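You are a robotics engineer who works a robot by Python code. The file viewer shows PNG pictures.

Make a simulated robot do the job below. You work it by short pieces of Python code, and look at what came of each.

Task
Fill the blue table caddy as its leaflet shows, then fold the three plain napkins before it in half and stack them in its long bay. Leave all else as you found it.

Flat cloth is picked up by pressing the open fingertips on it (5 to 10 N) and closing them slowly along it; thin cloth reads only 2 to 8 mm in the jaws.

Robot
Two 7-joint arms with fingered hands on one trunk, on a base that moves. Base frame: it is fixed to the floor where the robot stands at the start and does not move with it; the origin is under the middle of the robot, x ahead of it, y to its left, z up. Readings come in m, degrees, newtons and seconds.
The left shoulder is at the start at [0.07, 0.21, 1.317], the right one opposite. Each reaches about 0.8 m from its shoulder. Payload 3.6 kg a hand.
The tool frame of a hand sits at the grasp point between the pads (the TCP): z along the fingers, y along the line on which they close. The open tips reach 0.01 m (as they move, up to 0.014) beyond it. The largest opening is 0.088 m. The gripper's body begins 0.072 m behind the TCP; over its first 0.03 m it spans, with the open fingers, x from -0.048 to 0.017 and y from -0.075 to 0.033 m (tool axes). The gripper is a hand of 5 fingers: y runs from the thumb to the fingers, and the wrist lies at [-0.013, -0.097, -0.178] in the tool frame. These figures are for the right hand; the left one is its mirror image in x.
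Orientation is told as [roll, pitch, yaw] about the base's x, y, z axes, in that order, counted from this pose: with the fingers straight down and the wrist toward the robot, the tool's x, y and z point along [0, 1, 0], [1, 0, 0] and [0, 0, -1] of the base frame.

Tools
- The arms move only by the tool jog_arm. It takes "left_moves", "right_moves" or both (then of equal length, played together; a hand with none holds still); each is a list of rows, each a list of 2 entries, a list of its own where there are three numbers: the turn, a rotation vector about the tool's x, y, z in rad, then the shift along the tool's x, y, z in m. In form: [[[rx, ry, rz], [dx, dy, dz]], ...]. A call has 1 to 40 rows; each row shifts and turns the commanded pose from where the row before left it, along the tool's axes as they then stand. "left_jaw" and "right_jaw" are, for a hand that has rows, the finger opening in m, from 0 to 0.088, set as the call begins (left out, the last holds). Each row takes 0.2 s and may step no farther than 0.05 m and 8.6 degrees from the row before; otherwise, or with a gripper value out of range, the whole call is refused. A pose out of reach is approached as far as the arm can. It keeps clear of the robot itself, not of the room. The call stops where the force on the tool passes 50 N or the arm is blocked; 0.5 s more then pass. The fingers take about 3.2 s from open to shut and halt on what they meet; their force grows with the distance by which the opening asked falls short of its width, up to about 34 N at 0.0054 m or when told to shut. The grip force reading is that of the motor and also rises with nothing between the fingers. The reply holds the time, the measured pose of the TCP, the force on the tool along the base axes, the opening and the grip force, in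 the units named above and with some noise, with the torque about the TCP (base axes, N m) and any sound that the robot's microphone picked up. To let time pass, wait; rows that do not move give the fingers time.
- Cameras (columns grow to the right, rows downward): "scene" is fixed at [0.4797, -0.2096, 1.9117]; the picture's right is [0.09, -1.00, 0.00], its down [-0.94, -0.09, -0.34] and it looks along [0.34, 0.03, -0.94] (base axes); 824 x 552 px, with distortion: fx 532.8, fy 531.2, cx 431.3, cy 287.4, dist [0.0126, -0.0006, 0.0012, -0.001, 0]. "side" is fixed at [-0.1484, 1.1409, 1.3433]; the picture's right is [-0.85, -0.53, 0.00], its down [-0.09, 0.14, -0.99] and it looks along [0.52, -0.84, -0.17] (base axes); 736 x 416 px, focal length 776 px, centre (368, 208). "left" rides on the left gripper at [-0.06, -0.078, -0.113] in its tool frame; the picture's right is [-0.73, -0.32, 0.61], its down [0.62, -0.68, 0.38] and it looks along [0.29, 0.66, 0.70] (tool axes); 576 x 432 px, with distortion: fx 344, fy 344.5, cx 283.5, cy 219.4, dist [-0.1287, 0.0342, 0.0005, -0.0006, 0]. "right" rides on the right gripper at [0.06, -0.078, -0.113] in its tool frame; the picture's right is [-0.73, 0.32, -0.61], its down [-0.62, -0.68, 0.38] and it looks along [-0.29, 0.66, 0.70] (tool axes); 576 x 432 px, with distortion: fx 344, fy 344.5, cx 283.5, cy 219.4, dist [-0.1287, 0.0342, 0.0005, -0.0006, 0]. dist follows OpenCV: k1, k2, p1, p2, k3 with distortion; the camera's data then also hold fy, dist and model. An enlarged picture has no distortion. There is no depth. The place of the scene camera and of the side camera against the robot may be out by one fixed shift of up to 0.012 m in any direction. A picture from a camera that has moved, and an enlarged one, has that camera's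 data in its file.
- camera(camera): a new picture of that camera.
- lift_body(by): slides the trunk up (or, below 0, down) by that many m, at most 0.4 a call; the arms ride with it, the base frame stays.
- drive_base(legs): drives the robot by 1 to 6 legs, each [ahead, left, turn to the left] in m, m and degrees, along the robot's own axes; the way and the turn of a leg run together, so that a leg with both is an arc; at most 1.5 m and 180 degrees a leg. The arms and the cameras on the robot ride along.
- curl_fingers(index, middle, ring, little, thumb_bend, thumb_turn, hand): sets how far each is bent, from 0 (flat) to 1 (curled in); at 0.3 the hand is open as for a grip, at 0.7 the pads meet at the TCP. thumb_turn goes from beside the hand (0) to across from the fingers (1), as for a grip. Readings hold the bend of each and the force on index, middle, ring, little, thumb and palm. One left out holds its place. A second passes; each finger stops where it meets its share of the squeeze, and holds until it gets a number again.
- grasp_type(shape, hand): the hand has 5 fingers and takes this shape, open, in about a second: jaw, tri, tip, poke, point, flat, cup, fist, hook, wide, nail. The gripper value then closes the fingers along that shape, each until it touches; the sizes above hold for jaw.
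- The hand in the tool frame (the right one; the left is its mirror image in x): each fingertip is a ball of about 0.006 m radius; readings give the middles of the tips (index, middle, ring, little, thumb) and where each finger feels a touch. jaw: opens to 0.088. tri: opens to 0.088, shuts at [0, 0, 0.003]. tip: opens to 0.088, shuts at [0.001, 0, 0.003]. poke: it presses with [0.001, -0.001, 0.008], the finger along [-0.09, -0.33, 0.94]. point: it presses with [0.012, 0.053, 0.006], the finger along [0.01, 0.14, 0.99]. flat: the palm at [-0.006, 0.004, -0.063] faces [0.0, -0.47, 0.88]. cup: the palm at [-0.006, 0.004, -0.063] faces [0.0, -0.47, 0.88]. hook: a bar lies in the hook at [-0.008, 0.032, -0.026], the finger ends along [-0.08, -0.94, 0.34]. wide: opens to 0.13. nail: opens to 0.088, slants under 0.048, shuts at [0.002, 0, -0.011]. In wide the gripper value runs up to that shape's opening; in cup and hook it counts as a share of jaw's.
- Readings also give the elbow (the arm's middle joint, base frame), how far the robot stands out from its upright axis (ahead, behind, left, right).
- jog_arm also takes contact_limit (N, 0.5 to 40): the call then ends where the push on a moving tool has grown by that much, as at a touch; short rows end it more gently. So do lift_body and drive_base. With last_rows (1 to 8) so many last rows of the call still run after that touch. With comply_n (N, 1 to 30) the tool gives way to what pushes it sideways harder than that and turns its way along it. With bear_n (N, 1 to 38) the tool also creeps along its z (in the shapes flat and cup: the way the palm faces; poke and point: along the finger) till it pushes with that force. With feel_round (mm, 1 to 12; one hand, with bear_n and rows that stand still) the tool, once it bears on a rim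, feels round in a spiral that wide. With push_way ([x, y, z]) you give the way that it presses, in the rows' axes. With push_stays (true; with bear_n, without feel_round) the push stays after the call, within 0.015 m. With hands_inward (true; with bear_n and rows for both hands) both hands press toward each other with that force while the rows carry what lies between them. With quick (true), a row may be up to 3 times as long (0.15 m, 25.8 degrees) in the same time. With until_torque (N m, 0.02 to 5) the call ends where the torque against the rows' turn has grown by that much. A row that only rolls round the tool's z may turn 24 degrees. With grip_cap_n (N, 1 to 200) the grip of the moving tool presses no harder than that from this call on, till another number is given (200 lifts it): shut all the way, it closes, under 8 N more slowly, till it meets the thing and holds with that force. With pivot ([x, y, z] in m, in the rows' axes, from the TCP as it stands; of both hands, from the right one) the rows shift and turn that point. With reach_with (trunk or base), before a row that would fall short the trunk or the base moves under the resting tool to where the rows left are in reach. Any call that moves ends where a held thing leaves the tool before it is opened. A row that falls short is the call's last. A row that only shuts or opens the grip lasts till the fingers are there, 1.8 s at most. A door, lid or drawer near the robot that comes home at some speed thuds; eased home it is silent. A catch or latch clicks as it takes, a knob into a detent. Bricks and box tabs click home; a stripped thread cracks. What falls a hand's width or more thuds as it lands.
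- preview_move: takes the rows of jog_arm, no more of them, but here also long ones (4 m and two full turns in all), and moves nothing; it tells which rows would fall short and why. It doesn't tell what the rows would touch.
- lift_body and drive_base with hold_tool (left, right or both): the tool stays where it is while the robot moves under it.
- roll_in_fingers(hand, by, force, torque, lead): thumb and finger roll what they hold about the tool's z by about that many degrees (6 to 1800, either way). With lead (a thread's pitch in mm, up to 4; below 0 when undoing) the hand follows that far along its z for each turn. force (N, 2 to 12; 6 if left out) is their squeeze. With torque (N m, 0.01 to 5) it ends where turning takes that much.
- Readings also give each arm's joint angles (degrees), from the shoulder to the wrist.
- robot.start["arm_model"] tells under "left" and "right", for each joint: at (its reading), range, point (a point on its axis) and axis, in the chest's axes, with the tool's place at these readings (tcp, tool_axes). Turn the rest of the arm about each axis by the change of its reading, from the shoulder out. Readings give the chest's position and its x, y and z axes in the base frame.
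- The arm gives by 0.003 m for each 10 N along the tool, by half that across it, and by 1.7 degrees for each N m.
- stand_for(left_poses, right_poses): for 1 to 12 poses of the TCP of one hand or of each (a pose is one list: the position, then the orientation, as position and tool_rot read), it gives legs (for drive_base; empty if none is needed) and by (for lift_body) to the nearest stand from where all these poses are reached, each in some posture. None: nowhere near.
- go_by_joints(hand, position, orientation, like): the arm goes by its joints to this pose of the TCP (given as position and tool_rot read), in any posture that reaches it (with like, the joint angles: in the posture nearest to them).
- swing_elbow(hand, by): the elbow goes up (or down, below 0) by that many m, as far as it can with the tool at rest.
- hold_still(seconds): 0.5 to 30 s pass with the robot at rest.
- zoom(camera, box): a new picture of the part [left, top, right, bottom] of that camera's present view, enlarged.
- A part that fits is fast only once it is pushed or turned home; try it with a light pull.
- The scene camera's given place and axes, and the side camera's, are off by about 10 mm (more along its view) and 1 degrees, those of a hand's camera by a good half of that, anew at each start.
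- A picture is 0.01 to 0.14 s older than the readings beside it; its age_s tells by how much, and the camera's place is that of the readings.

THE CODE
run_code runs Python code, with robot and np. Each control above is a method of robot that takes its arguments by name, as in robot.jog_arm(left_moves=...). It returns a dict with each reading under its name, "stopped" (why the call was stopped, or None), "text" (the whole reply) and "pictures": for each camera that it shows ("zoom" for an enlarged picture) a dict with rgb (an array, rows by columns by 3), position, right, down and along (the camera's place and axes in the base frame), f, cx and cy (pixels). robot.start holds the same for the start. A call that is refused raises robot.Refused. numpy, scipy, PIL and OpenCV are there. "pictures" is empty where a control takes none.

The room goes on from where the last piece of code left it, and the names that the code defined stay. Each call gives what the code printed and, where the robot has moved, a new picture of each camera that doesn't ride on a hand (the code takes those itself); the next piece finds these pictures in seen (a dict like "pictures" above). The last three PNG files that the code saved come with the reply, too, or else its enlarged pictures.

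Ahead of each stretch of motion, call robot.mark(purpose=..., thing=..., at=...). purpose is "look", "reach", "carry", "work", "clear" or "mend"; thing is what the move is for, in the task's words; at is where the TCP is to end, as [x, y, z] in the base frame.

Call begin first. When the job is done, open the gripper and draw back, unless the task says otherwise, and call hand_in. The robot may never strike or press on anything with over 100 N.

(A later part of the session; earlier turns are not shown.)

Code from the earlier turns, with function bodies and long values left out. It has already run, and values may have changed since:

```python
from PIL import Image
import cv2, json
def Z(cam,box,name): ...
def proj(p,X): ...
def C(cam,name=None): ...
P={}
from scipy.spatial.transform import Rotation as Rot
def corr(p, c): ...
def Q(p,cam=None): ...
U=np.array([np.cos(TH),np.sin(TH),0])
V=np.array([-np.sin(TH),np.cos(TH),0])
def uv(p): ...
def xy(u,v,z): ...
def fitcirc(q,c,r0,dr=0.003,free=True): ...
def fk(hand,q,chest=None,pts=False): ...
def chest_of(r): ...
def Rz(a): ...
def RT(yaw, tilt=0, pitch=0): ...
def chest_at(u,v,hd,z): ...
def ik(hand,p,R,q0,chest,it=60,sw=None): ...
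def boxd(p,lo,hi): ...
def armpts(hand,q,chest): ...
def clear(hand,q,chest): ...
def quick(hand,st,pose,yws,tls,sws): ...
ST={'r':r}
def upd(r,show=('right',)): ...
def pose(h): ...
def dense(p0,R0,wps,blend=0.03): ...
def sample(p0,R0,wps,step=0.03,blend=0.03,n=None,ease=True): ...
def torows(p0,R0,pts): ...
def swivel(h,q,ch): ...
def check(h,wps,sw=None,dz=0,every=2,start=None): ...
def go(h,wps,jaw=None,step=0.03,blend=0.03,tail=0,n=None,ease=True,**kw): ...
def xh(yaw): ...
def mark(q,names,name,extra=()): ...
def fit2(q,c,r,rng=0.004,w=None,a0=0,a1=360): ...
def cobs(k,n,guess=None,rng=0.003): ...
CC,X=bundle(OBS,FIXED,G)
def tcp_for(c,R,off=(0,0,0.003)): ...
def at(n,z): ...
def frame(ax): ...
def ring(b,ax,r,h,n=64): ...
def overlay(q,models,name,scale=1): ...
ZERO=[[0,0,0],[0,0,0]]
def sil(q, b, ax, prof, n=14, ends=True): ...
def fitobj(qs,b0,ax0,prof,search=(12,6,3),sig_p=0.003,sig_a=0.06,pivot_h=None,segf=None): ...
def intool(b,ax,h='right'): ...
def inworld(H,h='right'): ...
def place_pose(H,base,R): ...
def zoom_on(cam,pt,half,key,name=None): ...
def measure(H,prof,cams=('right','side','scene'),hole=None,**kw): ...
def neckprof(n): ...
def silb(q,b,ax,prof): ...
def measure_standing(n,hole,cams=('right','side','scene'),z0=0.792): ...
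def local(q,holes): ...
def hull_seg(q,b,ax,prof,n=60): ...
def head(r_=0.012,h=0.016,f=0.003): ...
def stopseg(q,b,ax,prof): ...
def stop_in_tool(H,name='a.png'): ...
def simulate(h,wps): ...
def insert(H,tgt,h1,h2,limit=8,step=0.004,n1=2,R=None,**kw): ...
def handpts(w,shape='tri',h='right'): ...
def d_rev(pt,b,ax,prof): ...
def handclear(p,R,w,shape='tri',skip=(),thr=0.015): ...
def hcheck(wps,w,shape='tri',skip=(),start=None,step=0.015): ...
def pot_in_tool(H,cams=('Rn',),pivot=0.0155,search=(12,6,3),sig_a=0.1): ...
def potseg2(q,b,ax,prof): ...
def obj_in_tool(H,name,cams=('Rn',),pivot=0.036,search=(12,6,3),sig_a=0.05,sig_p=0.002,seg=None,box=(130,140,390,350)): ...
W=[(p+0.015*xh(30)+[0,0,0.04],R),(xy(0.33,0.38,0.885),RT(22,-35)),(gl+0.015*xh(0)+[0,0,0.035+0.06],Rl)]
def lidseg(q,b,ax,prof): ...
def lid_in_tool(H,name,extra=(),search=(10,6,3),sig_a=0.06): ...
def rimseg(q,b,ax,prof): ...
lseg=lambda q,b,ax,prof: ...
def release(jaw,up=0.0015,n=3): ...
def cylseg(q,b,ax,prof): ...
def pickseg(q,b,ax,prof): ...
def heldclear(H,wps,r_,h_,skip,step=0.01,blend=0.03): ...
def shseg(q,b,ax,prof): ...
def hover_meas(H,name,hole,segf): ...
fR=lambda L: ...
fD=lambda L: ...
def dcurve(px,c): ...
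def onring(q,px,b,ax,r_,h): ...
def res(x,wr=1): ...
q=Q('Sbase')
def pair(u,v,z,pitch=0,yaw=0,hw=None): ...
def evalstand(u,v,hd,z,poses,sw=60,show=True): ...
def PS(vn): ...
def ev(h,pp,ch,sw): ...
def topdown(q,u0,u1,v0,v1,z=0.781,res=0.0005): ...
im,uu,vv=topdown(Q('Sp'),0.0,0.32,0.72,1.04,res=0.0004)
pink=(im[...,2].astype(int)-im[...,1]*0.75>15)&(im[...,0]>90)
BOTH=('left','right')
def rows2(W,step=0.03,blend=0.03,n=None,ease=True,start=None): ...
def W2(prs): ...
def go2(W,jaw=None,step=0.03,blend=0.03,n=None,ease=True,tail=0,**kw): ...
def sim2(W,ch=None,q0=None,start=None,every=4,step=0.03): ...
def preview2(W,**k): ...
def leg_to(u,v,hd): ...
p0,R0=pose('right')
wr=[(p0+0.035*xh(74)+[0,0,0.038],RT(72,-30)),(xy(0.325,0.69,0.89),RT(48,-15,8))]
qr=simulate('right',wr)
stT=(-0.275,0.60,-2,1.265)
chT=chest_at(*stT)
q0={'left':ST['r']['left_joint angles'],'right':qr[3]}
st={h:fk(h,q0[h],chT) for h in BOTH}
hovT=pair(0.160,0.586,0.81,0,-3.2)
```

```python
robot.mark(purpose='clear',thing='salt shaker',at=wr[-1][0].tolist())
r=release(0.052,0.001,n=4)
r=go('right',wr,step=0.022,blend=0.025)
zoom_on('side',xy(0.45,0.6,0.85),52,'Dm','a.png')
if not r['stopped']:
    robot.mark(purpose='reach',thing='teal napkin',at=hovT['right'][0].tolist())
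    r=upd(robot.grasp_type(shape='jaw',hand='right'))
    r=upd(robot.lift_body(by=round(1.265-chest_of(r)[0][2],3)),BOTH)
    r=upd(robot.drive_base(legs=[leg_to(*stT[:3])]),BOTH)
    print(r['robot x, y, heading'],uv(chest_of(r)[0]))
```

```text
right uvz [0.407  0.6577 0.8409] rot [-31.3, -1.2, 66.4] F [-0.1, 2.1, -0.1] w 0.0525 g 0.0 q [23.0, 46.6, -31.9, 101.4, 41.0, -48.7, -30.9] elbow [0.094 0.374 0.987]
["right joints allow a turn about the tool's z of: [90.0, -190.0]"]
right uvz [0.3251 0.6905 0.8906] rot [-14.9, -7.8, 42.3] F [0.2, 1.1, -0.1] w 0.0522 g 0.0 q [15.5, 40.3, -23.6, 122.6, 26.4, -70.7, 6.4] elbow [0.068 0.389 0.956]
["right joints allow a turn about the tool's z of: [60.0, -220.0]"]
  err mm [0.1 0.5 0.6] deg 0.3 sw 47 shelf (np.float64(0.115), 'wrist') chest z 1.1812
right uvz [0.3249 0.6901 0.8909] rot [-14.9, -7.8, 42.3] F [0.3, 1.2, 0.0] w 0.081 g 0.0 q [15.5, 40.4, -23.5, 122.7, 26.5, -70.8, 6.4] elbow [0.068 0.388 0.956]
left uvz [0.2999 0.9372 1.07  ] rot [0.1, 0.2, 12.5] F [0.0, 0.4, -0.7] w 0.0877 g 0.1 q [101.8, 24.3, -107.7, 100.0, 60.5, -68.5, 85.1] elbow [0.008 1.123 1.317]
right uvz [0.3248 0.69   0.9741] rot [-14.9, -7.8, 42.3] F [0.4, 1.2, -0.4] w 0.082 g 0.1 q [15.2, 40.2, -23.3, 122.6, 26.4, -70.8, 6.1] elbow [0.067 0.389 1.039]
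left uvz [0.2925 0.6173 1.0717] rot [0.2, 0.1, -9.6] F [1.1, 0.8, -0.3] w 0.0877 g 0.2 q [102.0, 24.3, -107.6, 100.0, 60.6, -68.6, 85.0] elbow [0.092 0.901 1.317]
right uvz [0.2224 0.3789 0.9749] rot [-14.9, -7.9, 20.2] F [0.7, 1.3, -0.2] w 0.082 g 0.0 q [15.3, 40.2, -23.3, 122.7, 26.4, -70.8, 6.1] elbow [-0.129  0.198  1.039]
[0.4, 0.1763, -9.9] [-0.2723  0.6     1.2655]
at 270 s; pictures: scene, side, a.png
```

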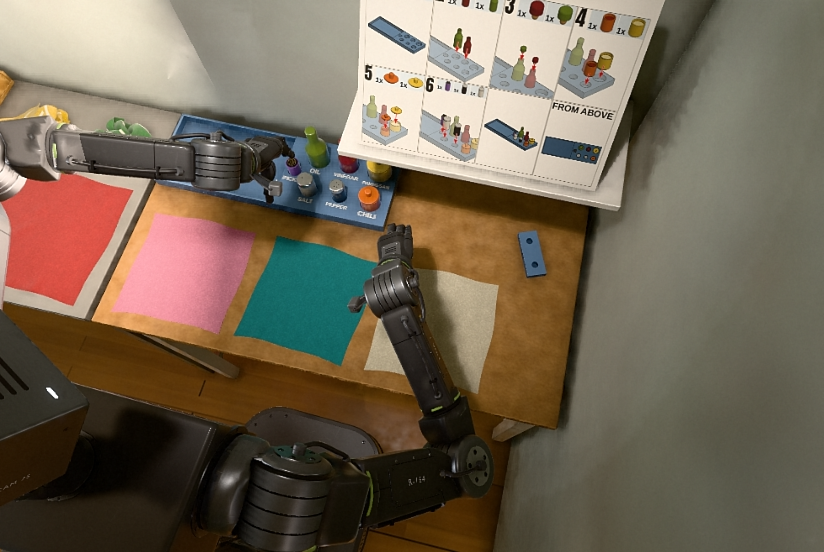

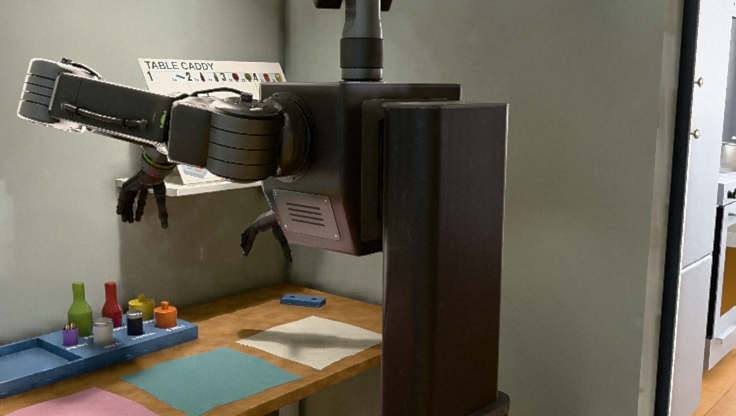

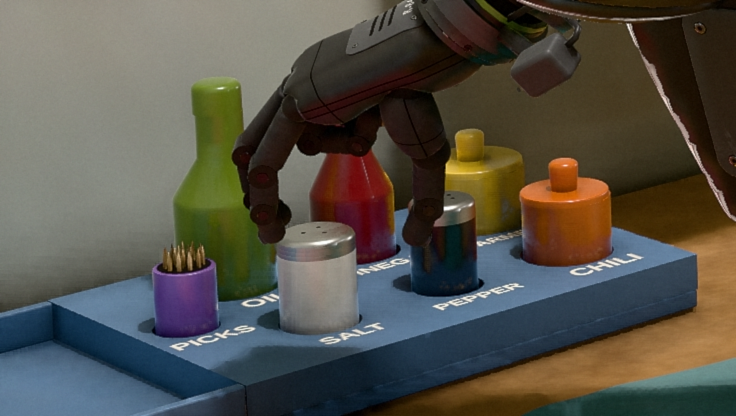

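```python
P['St']=Z('scene',[200,225,420,372]); q=Q('St')
im,uu,vv=topdown(q,0.0,0.32,0.42,0.76,res=0.0004)
def mark_on(im,u_,v_,u1,v1,res,col=(255,255,0)): cv2.drawMarker(im,(int(round((v1-v_)/res)),int(round((u1-u_)/res))),col,cv2.MARKER_CROSS,14,1)
for k in ('T_FR','T_FL','T_NR','T_NL'): mark_on(im,*uv(X[k])[:2],0.32,0.76,0.0004)
hovT=pair(0.160,0.586,0.80,0,-3.2)
for h in BOTH: mark_on(im,*uv(hovT[h][0])[:2],0.32,0.76,0.0004,(255,0,255))
Image.fromarray(im).save('a.png')
W=W2([pair(0.160,0.586,0.835,0,-3.2),hovT]); sim2(W); preview2(W)
```

```text
Traceback (most recent call last):
  File "code136", line 1, in <module>
    P['St']=Z('scene',[200,225,420,372]); q=Q('St')
            ~^^^^^^^^^^^^^^^^^^^^^^^^^^^
TypeError: Z() missing 1 required positional argument: 'name'
at 270 s; pictures: none, as the robot has not moved
```

```python
P['St']=Z('scene',[200,225,420,372],'a.png'); q=Q('St')
im,uu,vv=topdown(q,0.0,0.32,0.42,0.76,res=0.0004)
def mark_on(im,u_,v_,u1,v1,res,col=(255,255,0)): cv2.drawMarker(im,(int(round((v1-v_)/res)),int(round((u1-u_)/res))),col,cv2.MARKER_CROSS,14,1)
for k in ('T_FR','T_FL','T_NR','T_NL'): mark_on(im,*uv(X[k])[:2],0.32,0.76,0.0004)
hovT=pair(0.160,0.586,0.80,0,-3.2)
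for h in BOTH: mark_on(im,*uv(hovT[h][0])[:2],0.32,0.76,0.0004,(255,0,255))
Image.fromarray(im).save('a.png')
W=W2([pair(0.160,0.586,0.835,0,-3.2),hovT]); sim2(W); preview2(W)
```

```text
0 | l [0.29, 0.62, 1.06] e0.000 [101, 24, -108, 100, 60, -68, 86] sw107 wall0.28 sh0.13 | r [0.22, 0.38, 0.97] e0.000 [15, 39, -24, 122, 25, -71, 7] sw46 wall0.15 sh0.15 gap0.156
 4 | l [0.24, 0.64, 0.97] e0.000 [93, 29, -115, 110, 44, -67, 98] sw107 wall0.33 sh0.17 | r [0.19, 0.43, 0.91] e0.000 [9, 29, -28, 121, 9, -75, 20] sw36 wall0.19 sh0.18 gap0.104
 8 | l [0.19, 0.67, 0.88] e0.000 [81, 31, -122, 113, 25, -67, 109] sw107 wall0.38 sh0.25 | r [0.16, 0.47, 0.85] e0.000 [3, 18, -31, 115, -5, -76, 33] sw22 wall0.25 sh0.23 gap0.039
12 | l [0.17, 0.68, 0.8] e0.000 [71, 30, -126, 106, 14, -63, 114] sw107 wall0.41 sh0.30 | r [0.15, 0.49, 0.8] e0.000 [0, 15, -33, 107, -10, -69, 39] sw17 wall0.27 sh0.26 gap0.026
every row is in reach
left fingertips at the last pose, as now bent (base frame): [[0.897, 0.185, 0.798], [0.901, 0.199, 0.797], [0.904, 0.212, 0.8], [0.904, 0.226, 0.816], [0.801, 0.209, 0.799]]
right fingertips at the last pose, as now bent (base frame): [[0.86, 0.003, 0.797], [0.861, -0.012, 0.797], [0.859, -0.026, 0.8], [0.854, -0.038, 0.816], [0.765, 0.016, 0.799]]
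at 270 s; pictures: scene, side, a.png
```

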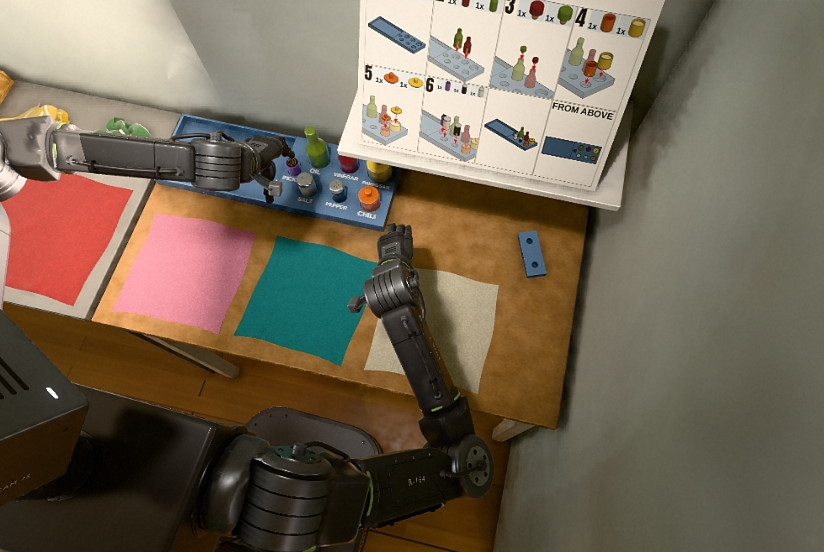

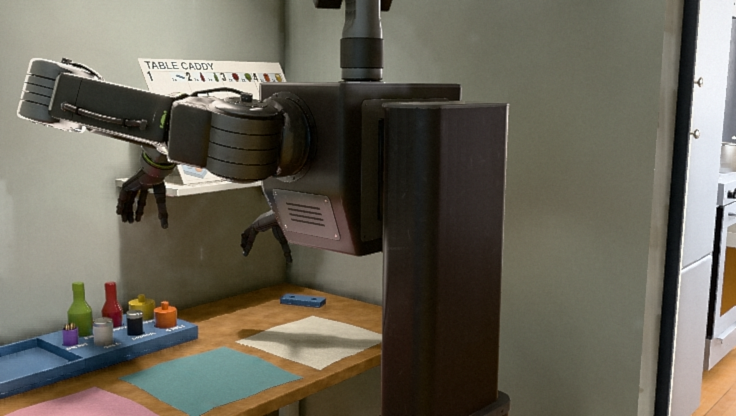

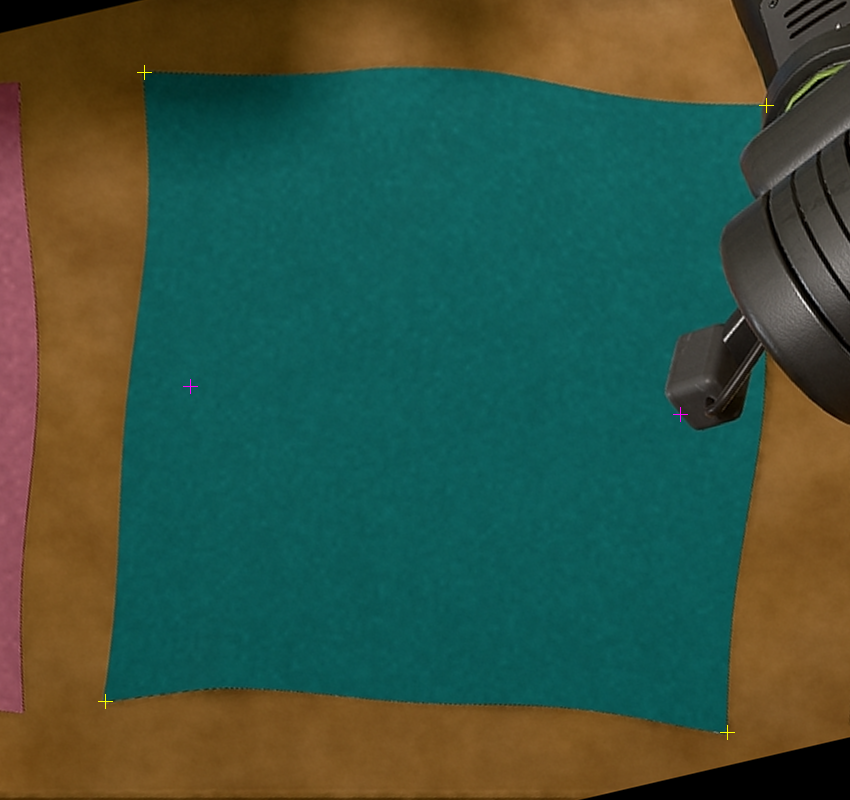

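```python
robot.mark(purpose='reach',thing='teal napkin',at=hovT['right'][0].tolist())
r=go2(W,jaw=0.06,step=0.026,tail=1)
print(r['left_fingertips'],r['right_fingertips'])
P['Lc']=C('left','a.png'); P['Rc']=C('right','b.png'); zoom_on('side',xy(0.16,0.586,0.81),70,'Dc','c.png')
```

```text
left uvz [0.1659 0.6846 0.7997] rot [0.1, 0.1, -10.7] F [0.3, 0.3, 0.3] w 0.0617 g 0.0 q [70.9, 29.8, -125.2, 106.2, 13.7, -64.0, 114.0] elbow [0.064 0.933 1.158]
right uvz [0.1555 0.4886 0.8003] rot [-0.1, 0.1, -11.0] F [0.7, 0.3, 0.4] w 0.0612 g 0.1 q [-0.4, 14.5, -32.4, 106.9, -10.5, -68.9, 39.0] elbow [-0.191  0.328  0.964]
["left joints allow a turn about the tool's z of: [360.0, -80.0]", "right joints allow a turn about the tool's z of: [30.0, -230.0]"]
   left err mm [ 0.4  0.7 -0.3] deg 0.2 sw 106
   right err mm [1.  0.5 0.3] deg 0.2 sw 17
   chest [-0.272   0.6022  1.2653]
[[-0.0045, 0.0354, 0.0042], [0.0087, 0.0364, 0.0028], [0.0231, 0.0366, 0.0004], [0.0364, 0.038, -0.0119], [-0.0002, -0.0373, 0.0034]] [[0.0047, 0.036, 0.003], [-0.0091, 0.0361, 0.0029], [-0.0233, 0.0367, 0.0008], [-0.036, 0.0384, -0.0113], [0.0001, -0.0369, 0.0028]]
at 274 s; pictures: scene, side, a.png, b.png, c.png
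```

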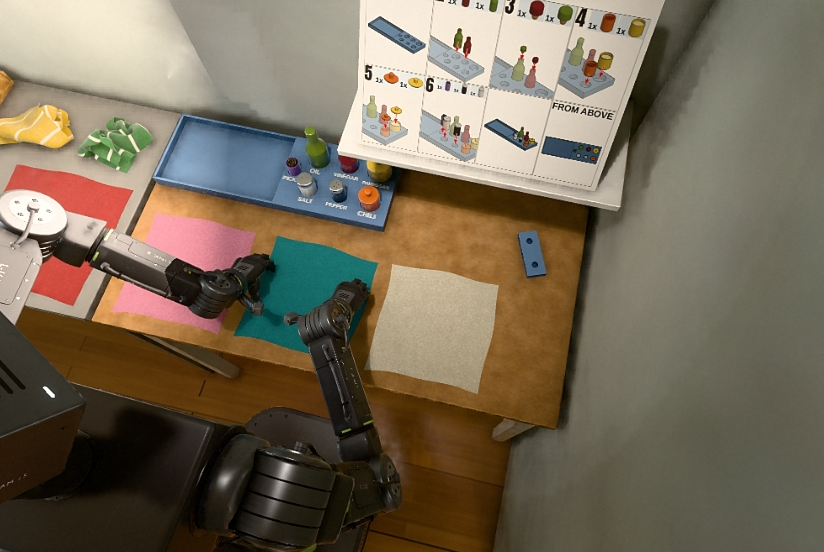

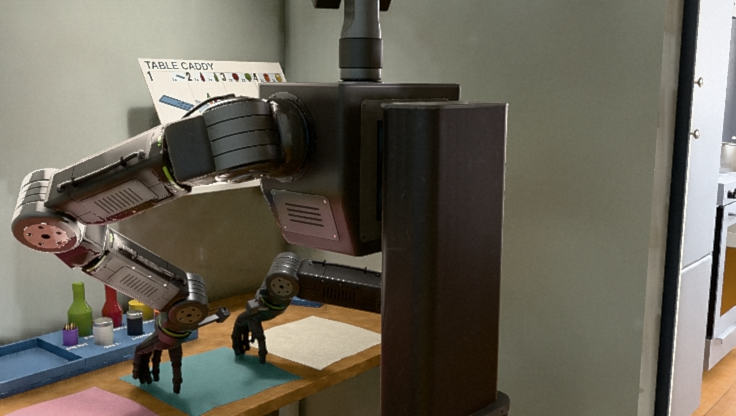

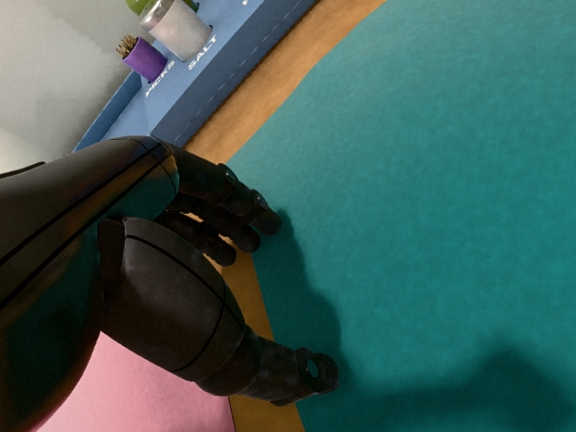

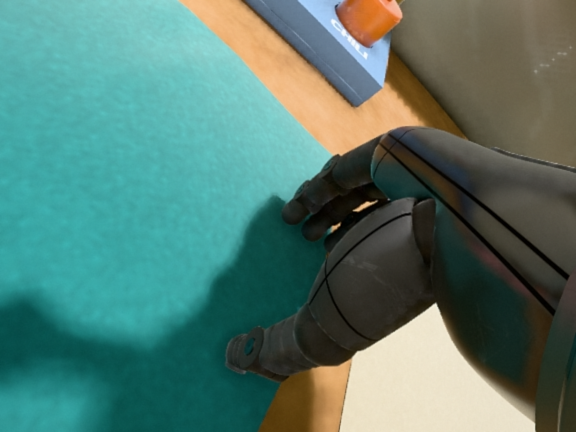

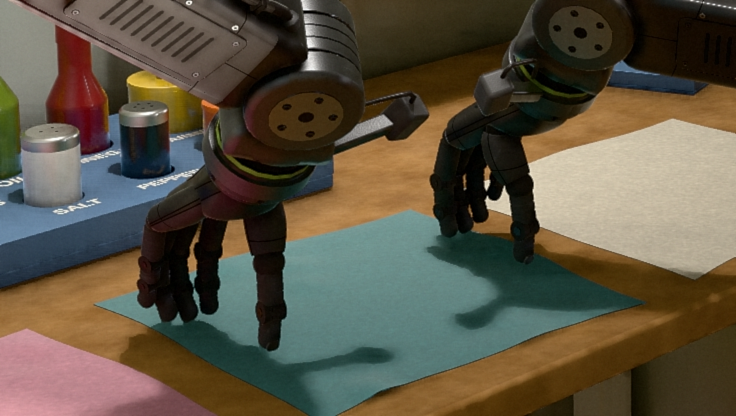

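```python
robot.mark(purpose='reach',thing='teal napkin',at=pair(0.160,0.586,0.79,0,-3.2)['right'][0].tolist())
r=upd(robot.jog_arm(left_moves=[ZERO]*8,right_moves=[ZERO]*8,bear_n=7),BOTH)
for h in BOTH: print(r[h+'_fingertips'],r[h+'_finger forces'])
```

```text
left uvz [0.1659 0.6844 0.7897] rot [0.1, -0.3, -10.6] F [0.0, -0.4, 6.4] w 0.057 g 0.0 q [69.2, 29.1, -125.0, 104.1, 12.4, -63.3, 114.3] elbow [0.062 0.93  1.151]
right uvz [0.1554 0.4883 0.7898] rot [-0.1, -0.3, -11.0] F [0.7, -0.1, 8.0] w 0.061 g 0.0 q [-0.7, 14.3, -32.5, 104.7, -11.3, -66.4, 39.7] elbow [-0.194  0.328  0.964]
["left joints allow a turn about the tool's z of: [360.0, -80.0]", "right joints allow a turn about the tool's z of: [40.0, -230.0]"]
[[-0.0049, 0.0359, 0.0035], [0.0087, 0.0364, 0.0028], [0.0231, 0.0366, 0.0004], [0.0364, 0.038, -0.0119], [-0.0007, -0.0373, 0.0024]] [0.0, 0.1, 0.0, 0.0, 0.1, 0.0]
[[0.0047, 0.036, 0.003], [-0.0091, 0.0361, 0.0029], [-0.0233, 0.0367, 0.0008], [-0.036, 0.0384, -0.0113], [0.0001, -0.0369, 0.0028]] [0.0, 0.1, 0.0, 0.0, 0.1, 0.0]
at 277 s; pictures: scene, side
```

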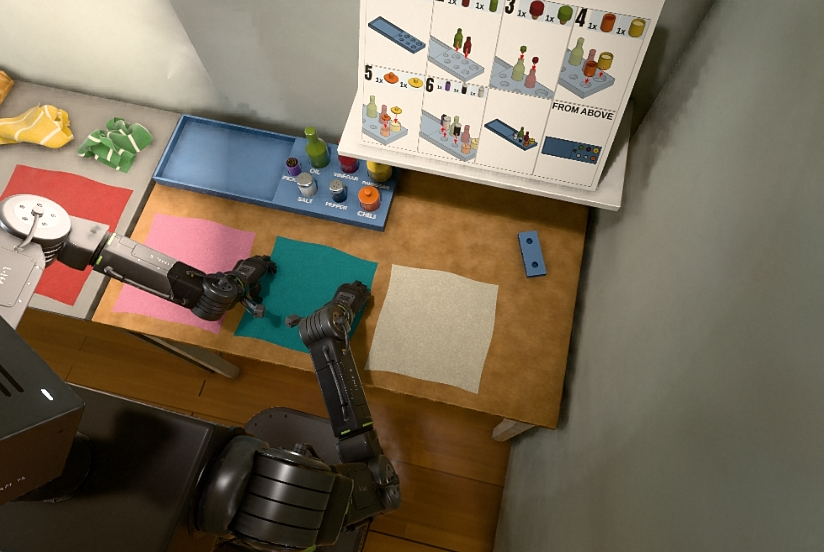

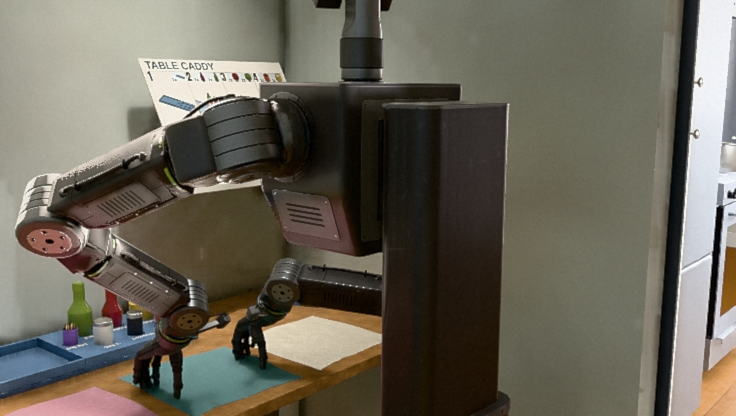

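```python
for h in BOTH: print(ST['r'][h+'_moment'])
robot.mark(purpose='reach',thing='teal napkin',at=pose('right')[0].tolist())
r=upd(robot.jog_arm(left_moves=[ZERO]*10,right_moves=[ZERO]*10,left_jaw=0.0,right_jaw=0.0,bear_n=7,grip_cap_n=200),BOTH)
for h in BOTH: print(r[h+'_fingertips'],r[h+'_finger forces'],r[h+'_moment'])
P['Lc']=C('left','a.png'); P['Rc']=C('right','b.png'); zoom_on('side',xy(0.16,0.586,0.81),70,'Dc','c.png')
```

```text
[0.12, -0.22, 0.05]
[-0.09, -0.09, 0.01]
STOPPED: stopped in row 1 (left hand): the held thing left the tool; the commanded pose is now the measured one
left uvz [0.1656 0.6842 0.7901] rot [0.0, -0.2, -10.7] F [-0.1, -0.4, 6.6] w 0.011 g 0.0 q [69.2, 29.3, -124.9, 104.3, 12.3, -63.3, 114.3] elbow [0.061 0.931 1.151]
right uvz [0.1553 0.4883 0.7905] rot [-0.1, 0.1, -11.0] F [-0.4, 0.1, 3.4] w 0.0418 g 0.0 q [-0.5, 14.2, -32.4, 104.9, -10.9, -66.9, 39.4] elbow [-0.193  0.328  0.964]
["left joints allow a turn about the tool's z of: [360.0, -80.0]", "right joints allow a turn about the tool's z of: [40.0, -230.0]", 'stopped in row 1 (left hand): the held thing left the tool; the commanded pose is now the measured one']
[[-0.0059, 0.0091, 0.0025], [0.0094, 0.0149, 0.003], [0.0233, 0.0141, 0.001], [0.0357, 0.0171, -0.0107], [-0.0004, -0.009, 0.0018]] [0.0, 0.1, 0.0, 0.0, 0.0, 0.0] [0.02, 0.03, -0.01]
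[[0.006, 0.029, 0.0037], [-0.0087, 0.0356, 0.0029], [-0.0225, 0.0034, 0.002], [-0.0362, 0.0043, -0.0099], [-0.0002, -0.0241, 0.0027]] [0.0, 0.0, 0.0, 0.0, 0.0, 0.1] [-0.04, -0.05, 0.01]
at 279 s; pictures: scene, side, a.png, b.png, c.png
```

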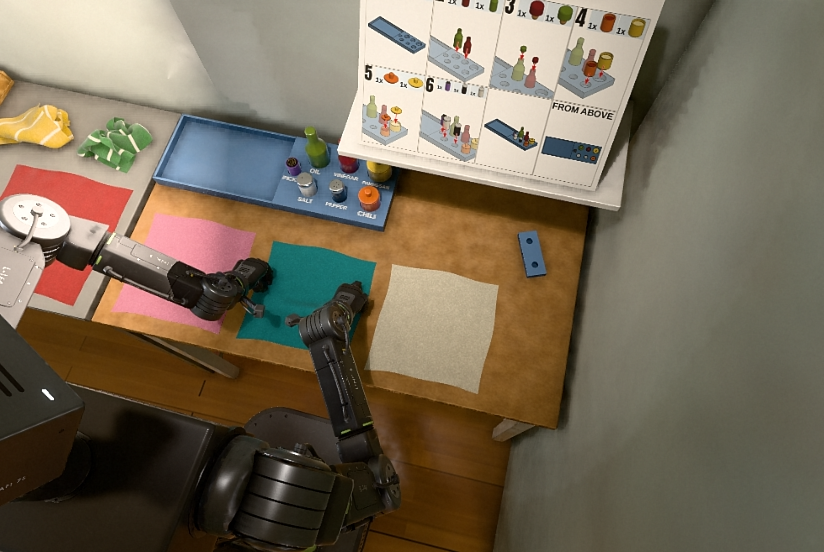

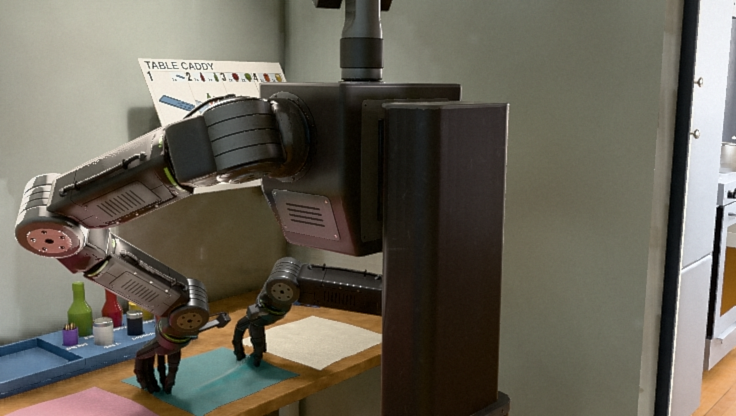

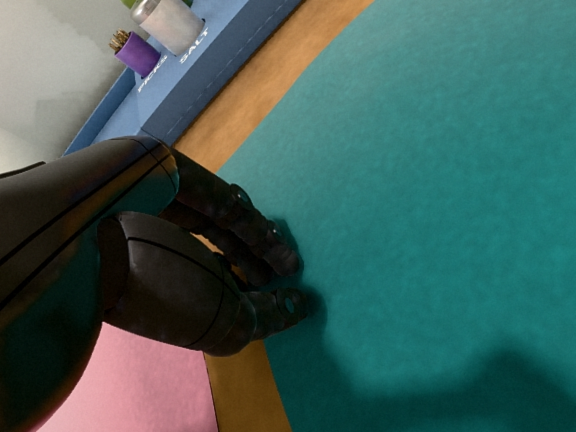

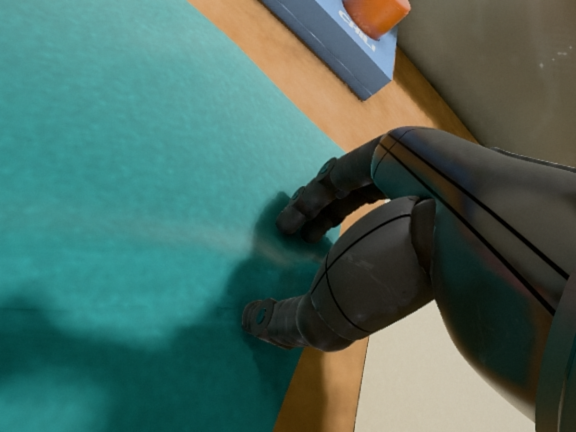

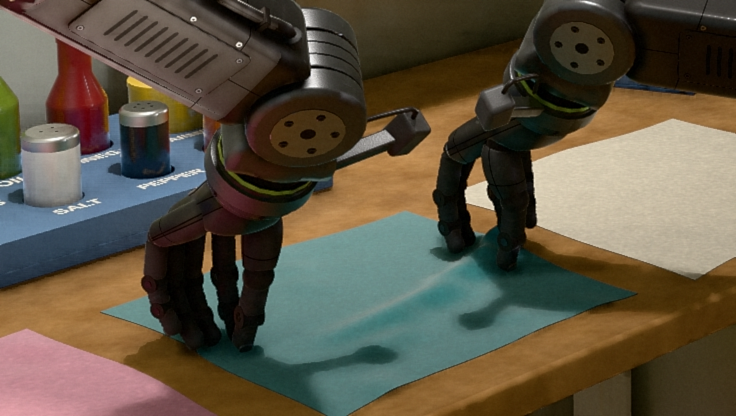

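```python
print(r['text'])
pl=pose('left')[0]; pr=pose('right')[0]
zoom_on('left',pl-[0,0,0.005],70,'Lz'); zoom_on('right',pr-[0,0,0.005],90,'Rz'); zoom_on('side',pl,22,'Dz')
up=lambda k,s:cv2.resize(P[k]['rgb'],None,fx=s,fy=s,interpolation=cv2.INTER_CUBIC)
def gam(im,g=0.6): return (255*(im/255.)**g).astype(np.uint8)
Image.fromarray(gam(np.hstack([P['Lz']['rgb'][:430],P['Rz']['rgb'][:430]]))).save('a.png'); Image.fromarray(gam(up('Dz',1.4))).save('b.png')
P['St']=Z('scene',[200,225,420,372],'c.png'); im,uu,vv=topdown(Q('St'),0.0,0.32,0.42,0.76,res=0.0004)
for k in ('T_FR','T_FL','T_NR','T_NL'): mark_on(im,*uv(X[k])[:2],0.32,0.76,0.0004)
Image.fromarray(im).save('c.png')
```

```text
clock: 278.9
left_position: [0.8506, 0.1986, 0.7901]
left_tool_rot: [0.0, -0.2, -10.7]
left_contact_force: [-0.1, -0.4, 6.6]
left_moment: [0.02, 0.03, -0.01]
left_gripper_width: 0.011
left_gripper_force: 0.0
left_shape: jaw
left_bend: [0.67, 0.62, 0.63, 0.61, 0.67, 1.0]
left_finger forces: [0.0, 0.1, 0.0, 0.0, 0.0, 0.0]
left_fingertips: [[-0.0059, 0.0091, 0.0025], [0.0094, 0.0149, 0.003], [0.0233, 0.0141, 0.001], [0.0357, 0.0171, -0.0107], [-0.0004, -0.009, 0.0018]]
left_joint angles: [69.2, 29.3, -124.9, 104.3, 12.3, -63.3, 114.3]
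left_elbow: [0.78, 0.457, 1.151]
right_position: [0.8141, 0.0059, 0.7905]
right_tool_rot: [-0.1, 0.1, -11.0]
right_contact_force: [-0.4, 0.1, 3.4]
right_moment: [-0.04, -0.05, 0.01]
right_gripper_width: 0.0418
right_gripper_force: 0.0
right_shape: jaw
right_bend: [0.49, 0.43, 0.71, 0.71, 0.56, 1.0]
right_finger forces: [0.0, 0.0, 0.0, 0.0, 0.0, 0.1]
right_fingertips: [[0.006, 0.029, 0.0037], [-0.0087, 0.0356, 0.0029], [-0.0225, 0.0034, 0.002], [-0.0362, 0.0043, -0.0099], [-0.0002, -0.0241, 0.0027]]
right_joint angles: [-0.5, 14.2, -32.4, 104.9, -10.9, -66.9, 39.4]
right_elbow: [0.448, -0.106, 0.964]
left joints allow a turn about the tool's z of: [360.0, -80.0]
right joints allow a turn about the tool's z of: [40.0, -230.0]
trunk travel left (down, up): [-0.801, 0.139]
robot x, y, heading: [0.3999, 0.1763, -9.8]
stands out: [0.49, 0.27, 0.41, 0.34]
chest position: [0.4043, 0.176, 1.2654]
chest axes: [[0.9859, -0.1675, -0.001], [0.1675, 0.9859, 0.0001], [0.001, -0.0003, 1.0]]
stopped in row 1 (left hand): the held thing left the tool; the commanded pose is now the measured one
at 282 s; pictures: a.png, b.png, c.png
```

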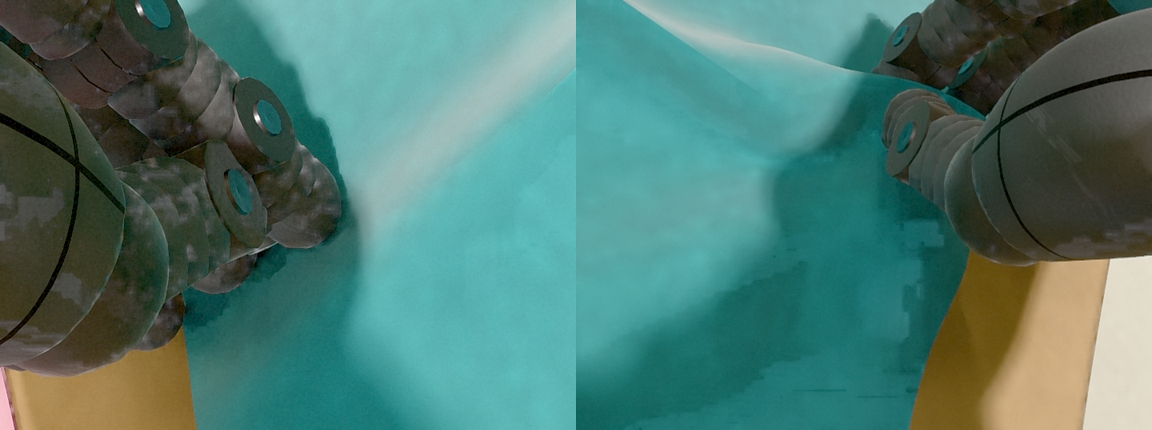

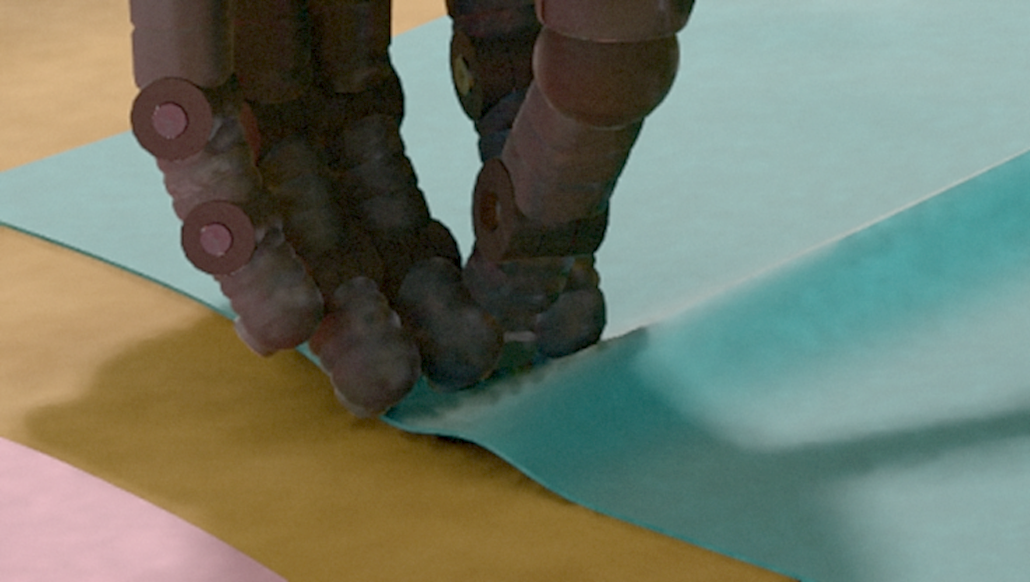

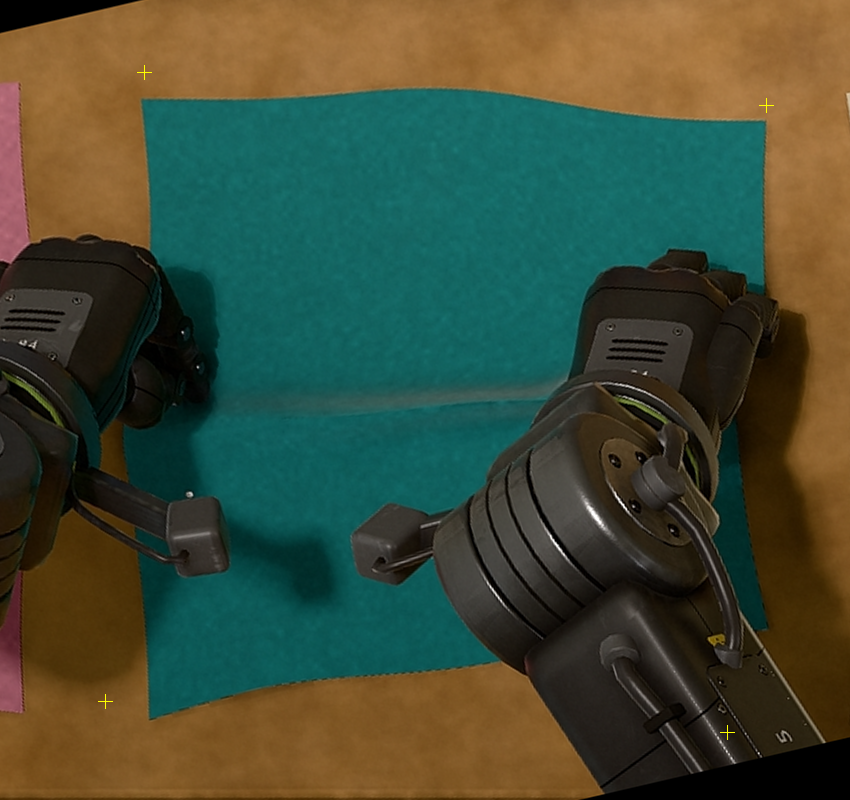

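```python
r=robot.camera(camera='side'); print(list(r.keys())); print(r['text'])
zoom_on('side',pr,26,'Dz2'); Image.fromarray(gam(up('Dz2',1.4))).save('a.png')
zoom_on('side',xy(0.16,0.586,0.81),60,'Dc'); Image.fromarray(gam(up('Dc',1.5),0.8)).save('b.png')
P['Lc']=C('left'); P['Rc']=C('right'); Image.fromarray(gam(np.hstack([P['Lc']['rgb'],P['Rc']['rgb']]),0.75)).save('c.png')
```

```text
['stopped', 'text', 'taken', 'pictures']
taken
at 285 s; pictures: a.png, b.png, c.png
```

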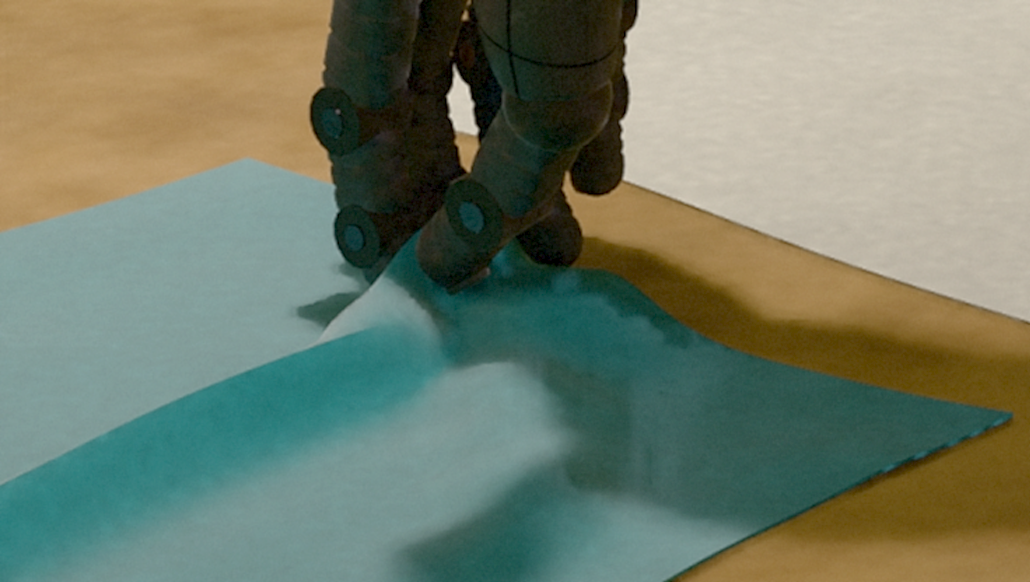

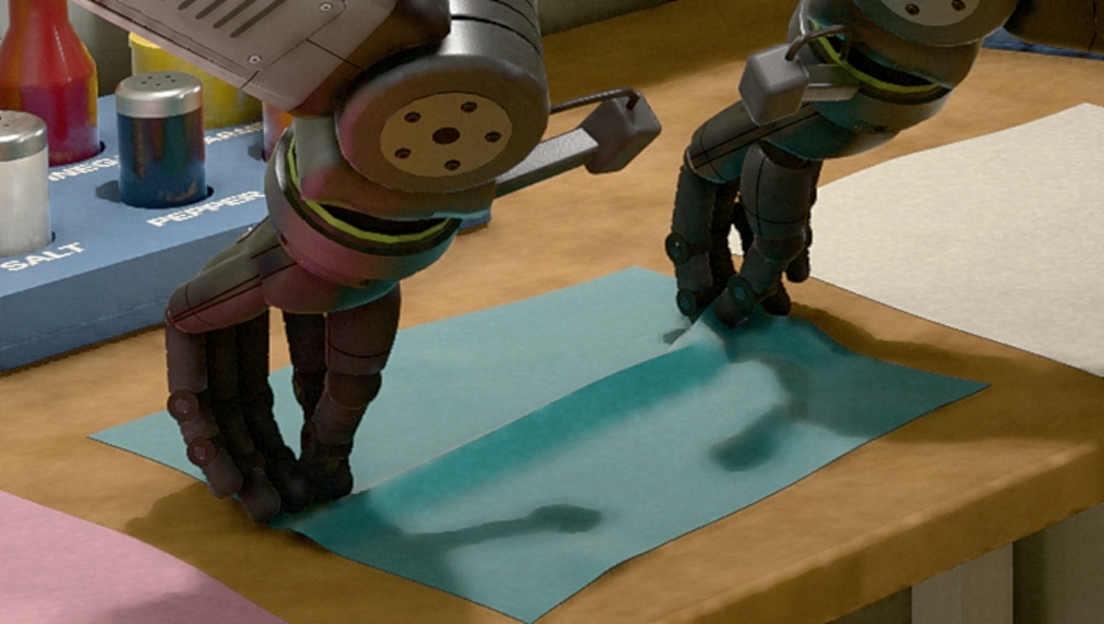

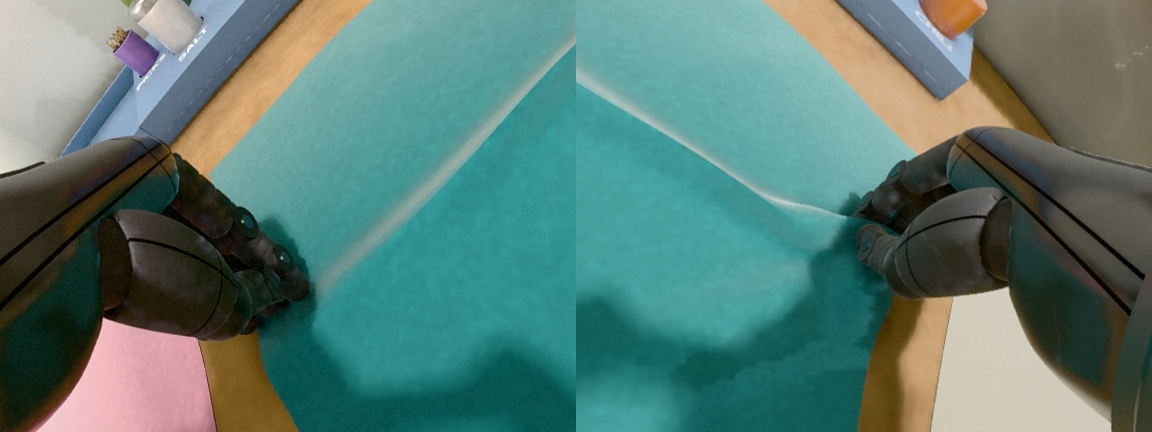

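```python
robot.mark(purpose='look',thing='teal napkin',at=pose('right')[0].tolist())
r=upd(robot.hold_still(seconds=0.5),BOTH)
for h in BOTH: print(r[h+'_bend'],r[h+'_fingertips'],r[h+'_finger forces'],r[h+'_moment'])
print(r['text'][-600:])
```

```text
left uvz [0.1658 0.6845 0.7886] rot [0.1, -0.1, -10.7] F [0.6, -1.2, 1.9] w 0.0 g 34.6 q [69.1, 29.2, -125.0, 104.1, 12.3, -63.3, 114.3] elbow [0.061 0.93  1.15 ]
right uvz [0.1556 0.4883 0.7903] rot [-0.1, 0.0, -11.0] F [-0.2, 0.9, 1.6] w 0.0168 g 33.9 q [-0.6, 14.3, -32.4, 105.0, -11.0, -66.9, 39.4] elbow [-0.193  0.328  0.964]
[0.72, 0.72, 0.72, 0.72, 0.78, 1.0] [[-0.0049, -0.0025, 0.0018], [0.0099, -0.0013, 0.0022], [0.0228, -0.0022, 0.0008], [0.0363, -0.0002, -0.0111], [0.0009, 0.0029, -0.0011]] [0.1, 0.1, 0.1, 0.0, 0.0, 0.0] [-0.02, 0.0, -0.03]
[0.55, 0.53, 0.58, 0.57, 0.77, 1.0] [[0.0077, 0.0223, 0.0032], [-0.0087, 0.026, 0.0029], [-0.023, 0.0194, 0.0], [-0.0361, 0.0219, -0.0098], [0.0025, 0.0148, -0.0069]] [0.0, 0.1, 0.0, 0.0, 0.1, 0.1] [-0.06, -0.06, 0.0]
ht_bend: [0.55, 0.53, 0.58, 0.57, 0.77, 1.0]
right_finger forces: [0.0, 0.1, 0.0, 0.0, 0.1, 0.1]
right_fingertips: [[0.0077, 0.0223, 0.0032], [-0.0087, 0.026, 0.0029], [-0.023, 0.0194, 0.0], [-0.0361, 0.0219, -0.0098], [0.0025, 0.0148, -0.0069]]
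right_joint angles: [-0.6, 14.3, -32.4, 105.0, -11.0, -66.9, 39.4]
right_elbow: [0.448, -0.106, 0.964]
trunk travel left (down, up): [-0.801, 0.139]
robot x, y, heading: [0.4, 0.1763, -9.8]
stands out: [0.49, 0.27, 0.41, 0.34]
chest position: [0.4053, 0.176, 1.2655]
chest axes: [[0.9859, -0.1675, -0.0017], [0.1675, 0.9859, 0.0], [0.0017, -0.0003, 1.0]]
at 286 s; pictures: scene, side
```

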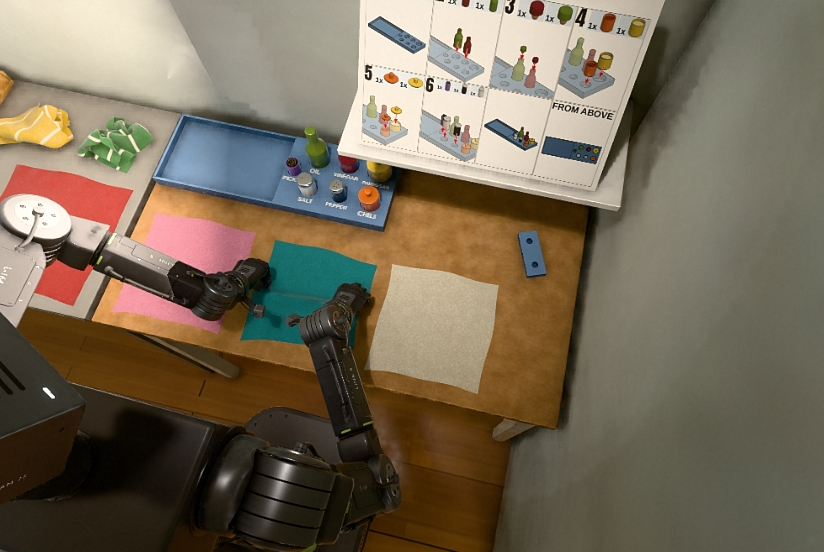

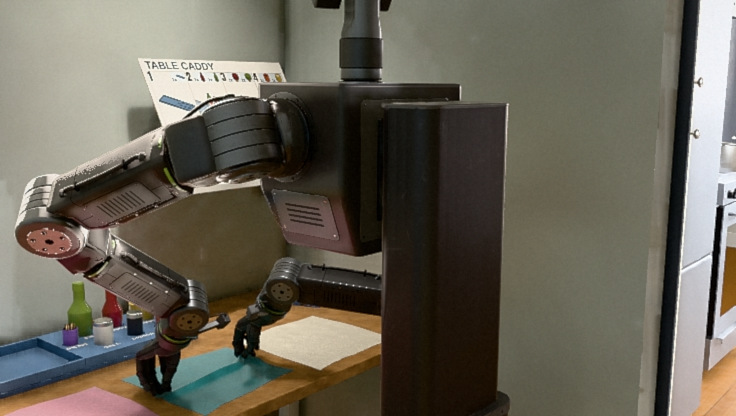

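```python
M0={'left':np.array([-0.0,0.0,0.0]),'right':np.array([-0.04,-0.04,0.0])}
pl,Rl_=pose('left'); Rn=RT(-3.2,0,1.3); tl=xy(0.158,0.682,0.798)
robot.mark(purpose='mend',thing='teal napkin',at=xy(0.158,0.682,0.79).tolist())
r=go('left',[(pl+[0,0,0.012],Rl_),(tl+[0,0,0.004],Rn)],jaw=0.05,n=8,ease=False,blend=0.004,tail=2)
r=upd(r,BOTH); print(r['left_fingertips'],r['left_moment'],r['right_fingertips'])
M0['left']=np.array(r['left_moment']); F0={'left':np.array(r['left_contact_force'])}
P['Lc']=C('left'); P['Rc']=C('right'); Image.fromarray(gam(np.hstack([P['Lc']['rgb'],P['Rc']['rgb']]),0.75)).save('c.png')
zoom_on('side',xy(0.16,0.586,0.81),60,'Dc'); Image.fromarray(gam(up('Dc',1.5),0.8)).save('b.png')
```

```text
left uvz [0.1582 0.6828 0.8011] rot [0.0, -1.3, -10.7] F [1.0, 0.0, 0.1] w 0.05 g 0.1 q [69.3, 30.3, -124.5, 107.9, 10.9, -66.6, 114.7] elbow [0.061 0.935 1.152]
["left joints allow a turn about the tool's z of: [360.0, -70.0]"]
  err mm [ 0.2  0.8 -0.9] deg 0.2 sw 104 shelf (np.float64(0.309), 'wrist') chest z 1.2654
left uvz [0.1582 0.6828 0.8011] rot [0.0, -1.3, -10.7] F [1.0, 0.0, 0.1] w 0.05 g 0.1 q [69.3, 30.3, -124.5, 107.9, 10.9, -66.6, 114.7] elbow [0.061 0.935 1.152]
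right uvz [0.1557 0.4885 0.7903] rot [-0.1, 0.1, -11.0] F [0.0, 0.7, 1.6] w 0.0168 g 33.5 q [-0.6, 14.3, -32.4, 105.0, -11.0, -66.9, 39.4] elbow [-0.193  0.328  0.964]
["left joints allow a turn about the tool's z of: [360.0, -70.0]"]
[[-0.0048, 0.0298, 0.0042], [0.009, 0.0312, 0.0029], [0.0229, 0.0315, 0.0004], [0.035, 0.0334, -0.0097], [-0.0007, -0.032, 0.0028]] [0.02, 0.11, -0.04] [[0.0077, 0.0223, 0.0032], [-0.0087, 0.026, 0.0029], [-0.023, 0.0194, 0.0], [-0.0361, 0.0219, -0.0098], [0.0025, 0.0148, -0.0069]]
at 288 s; pictures: scene, side, c.png, b.png
```

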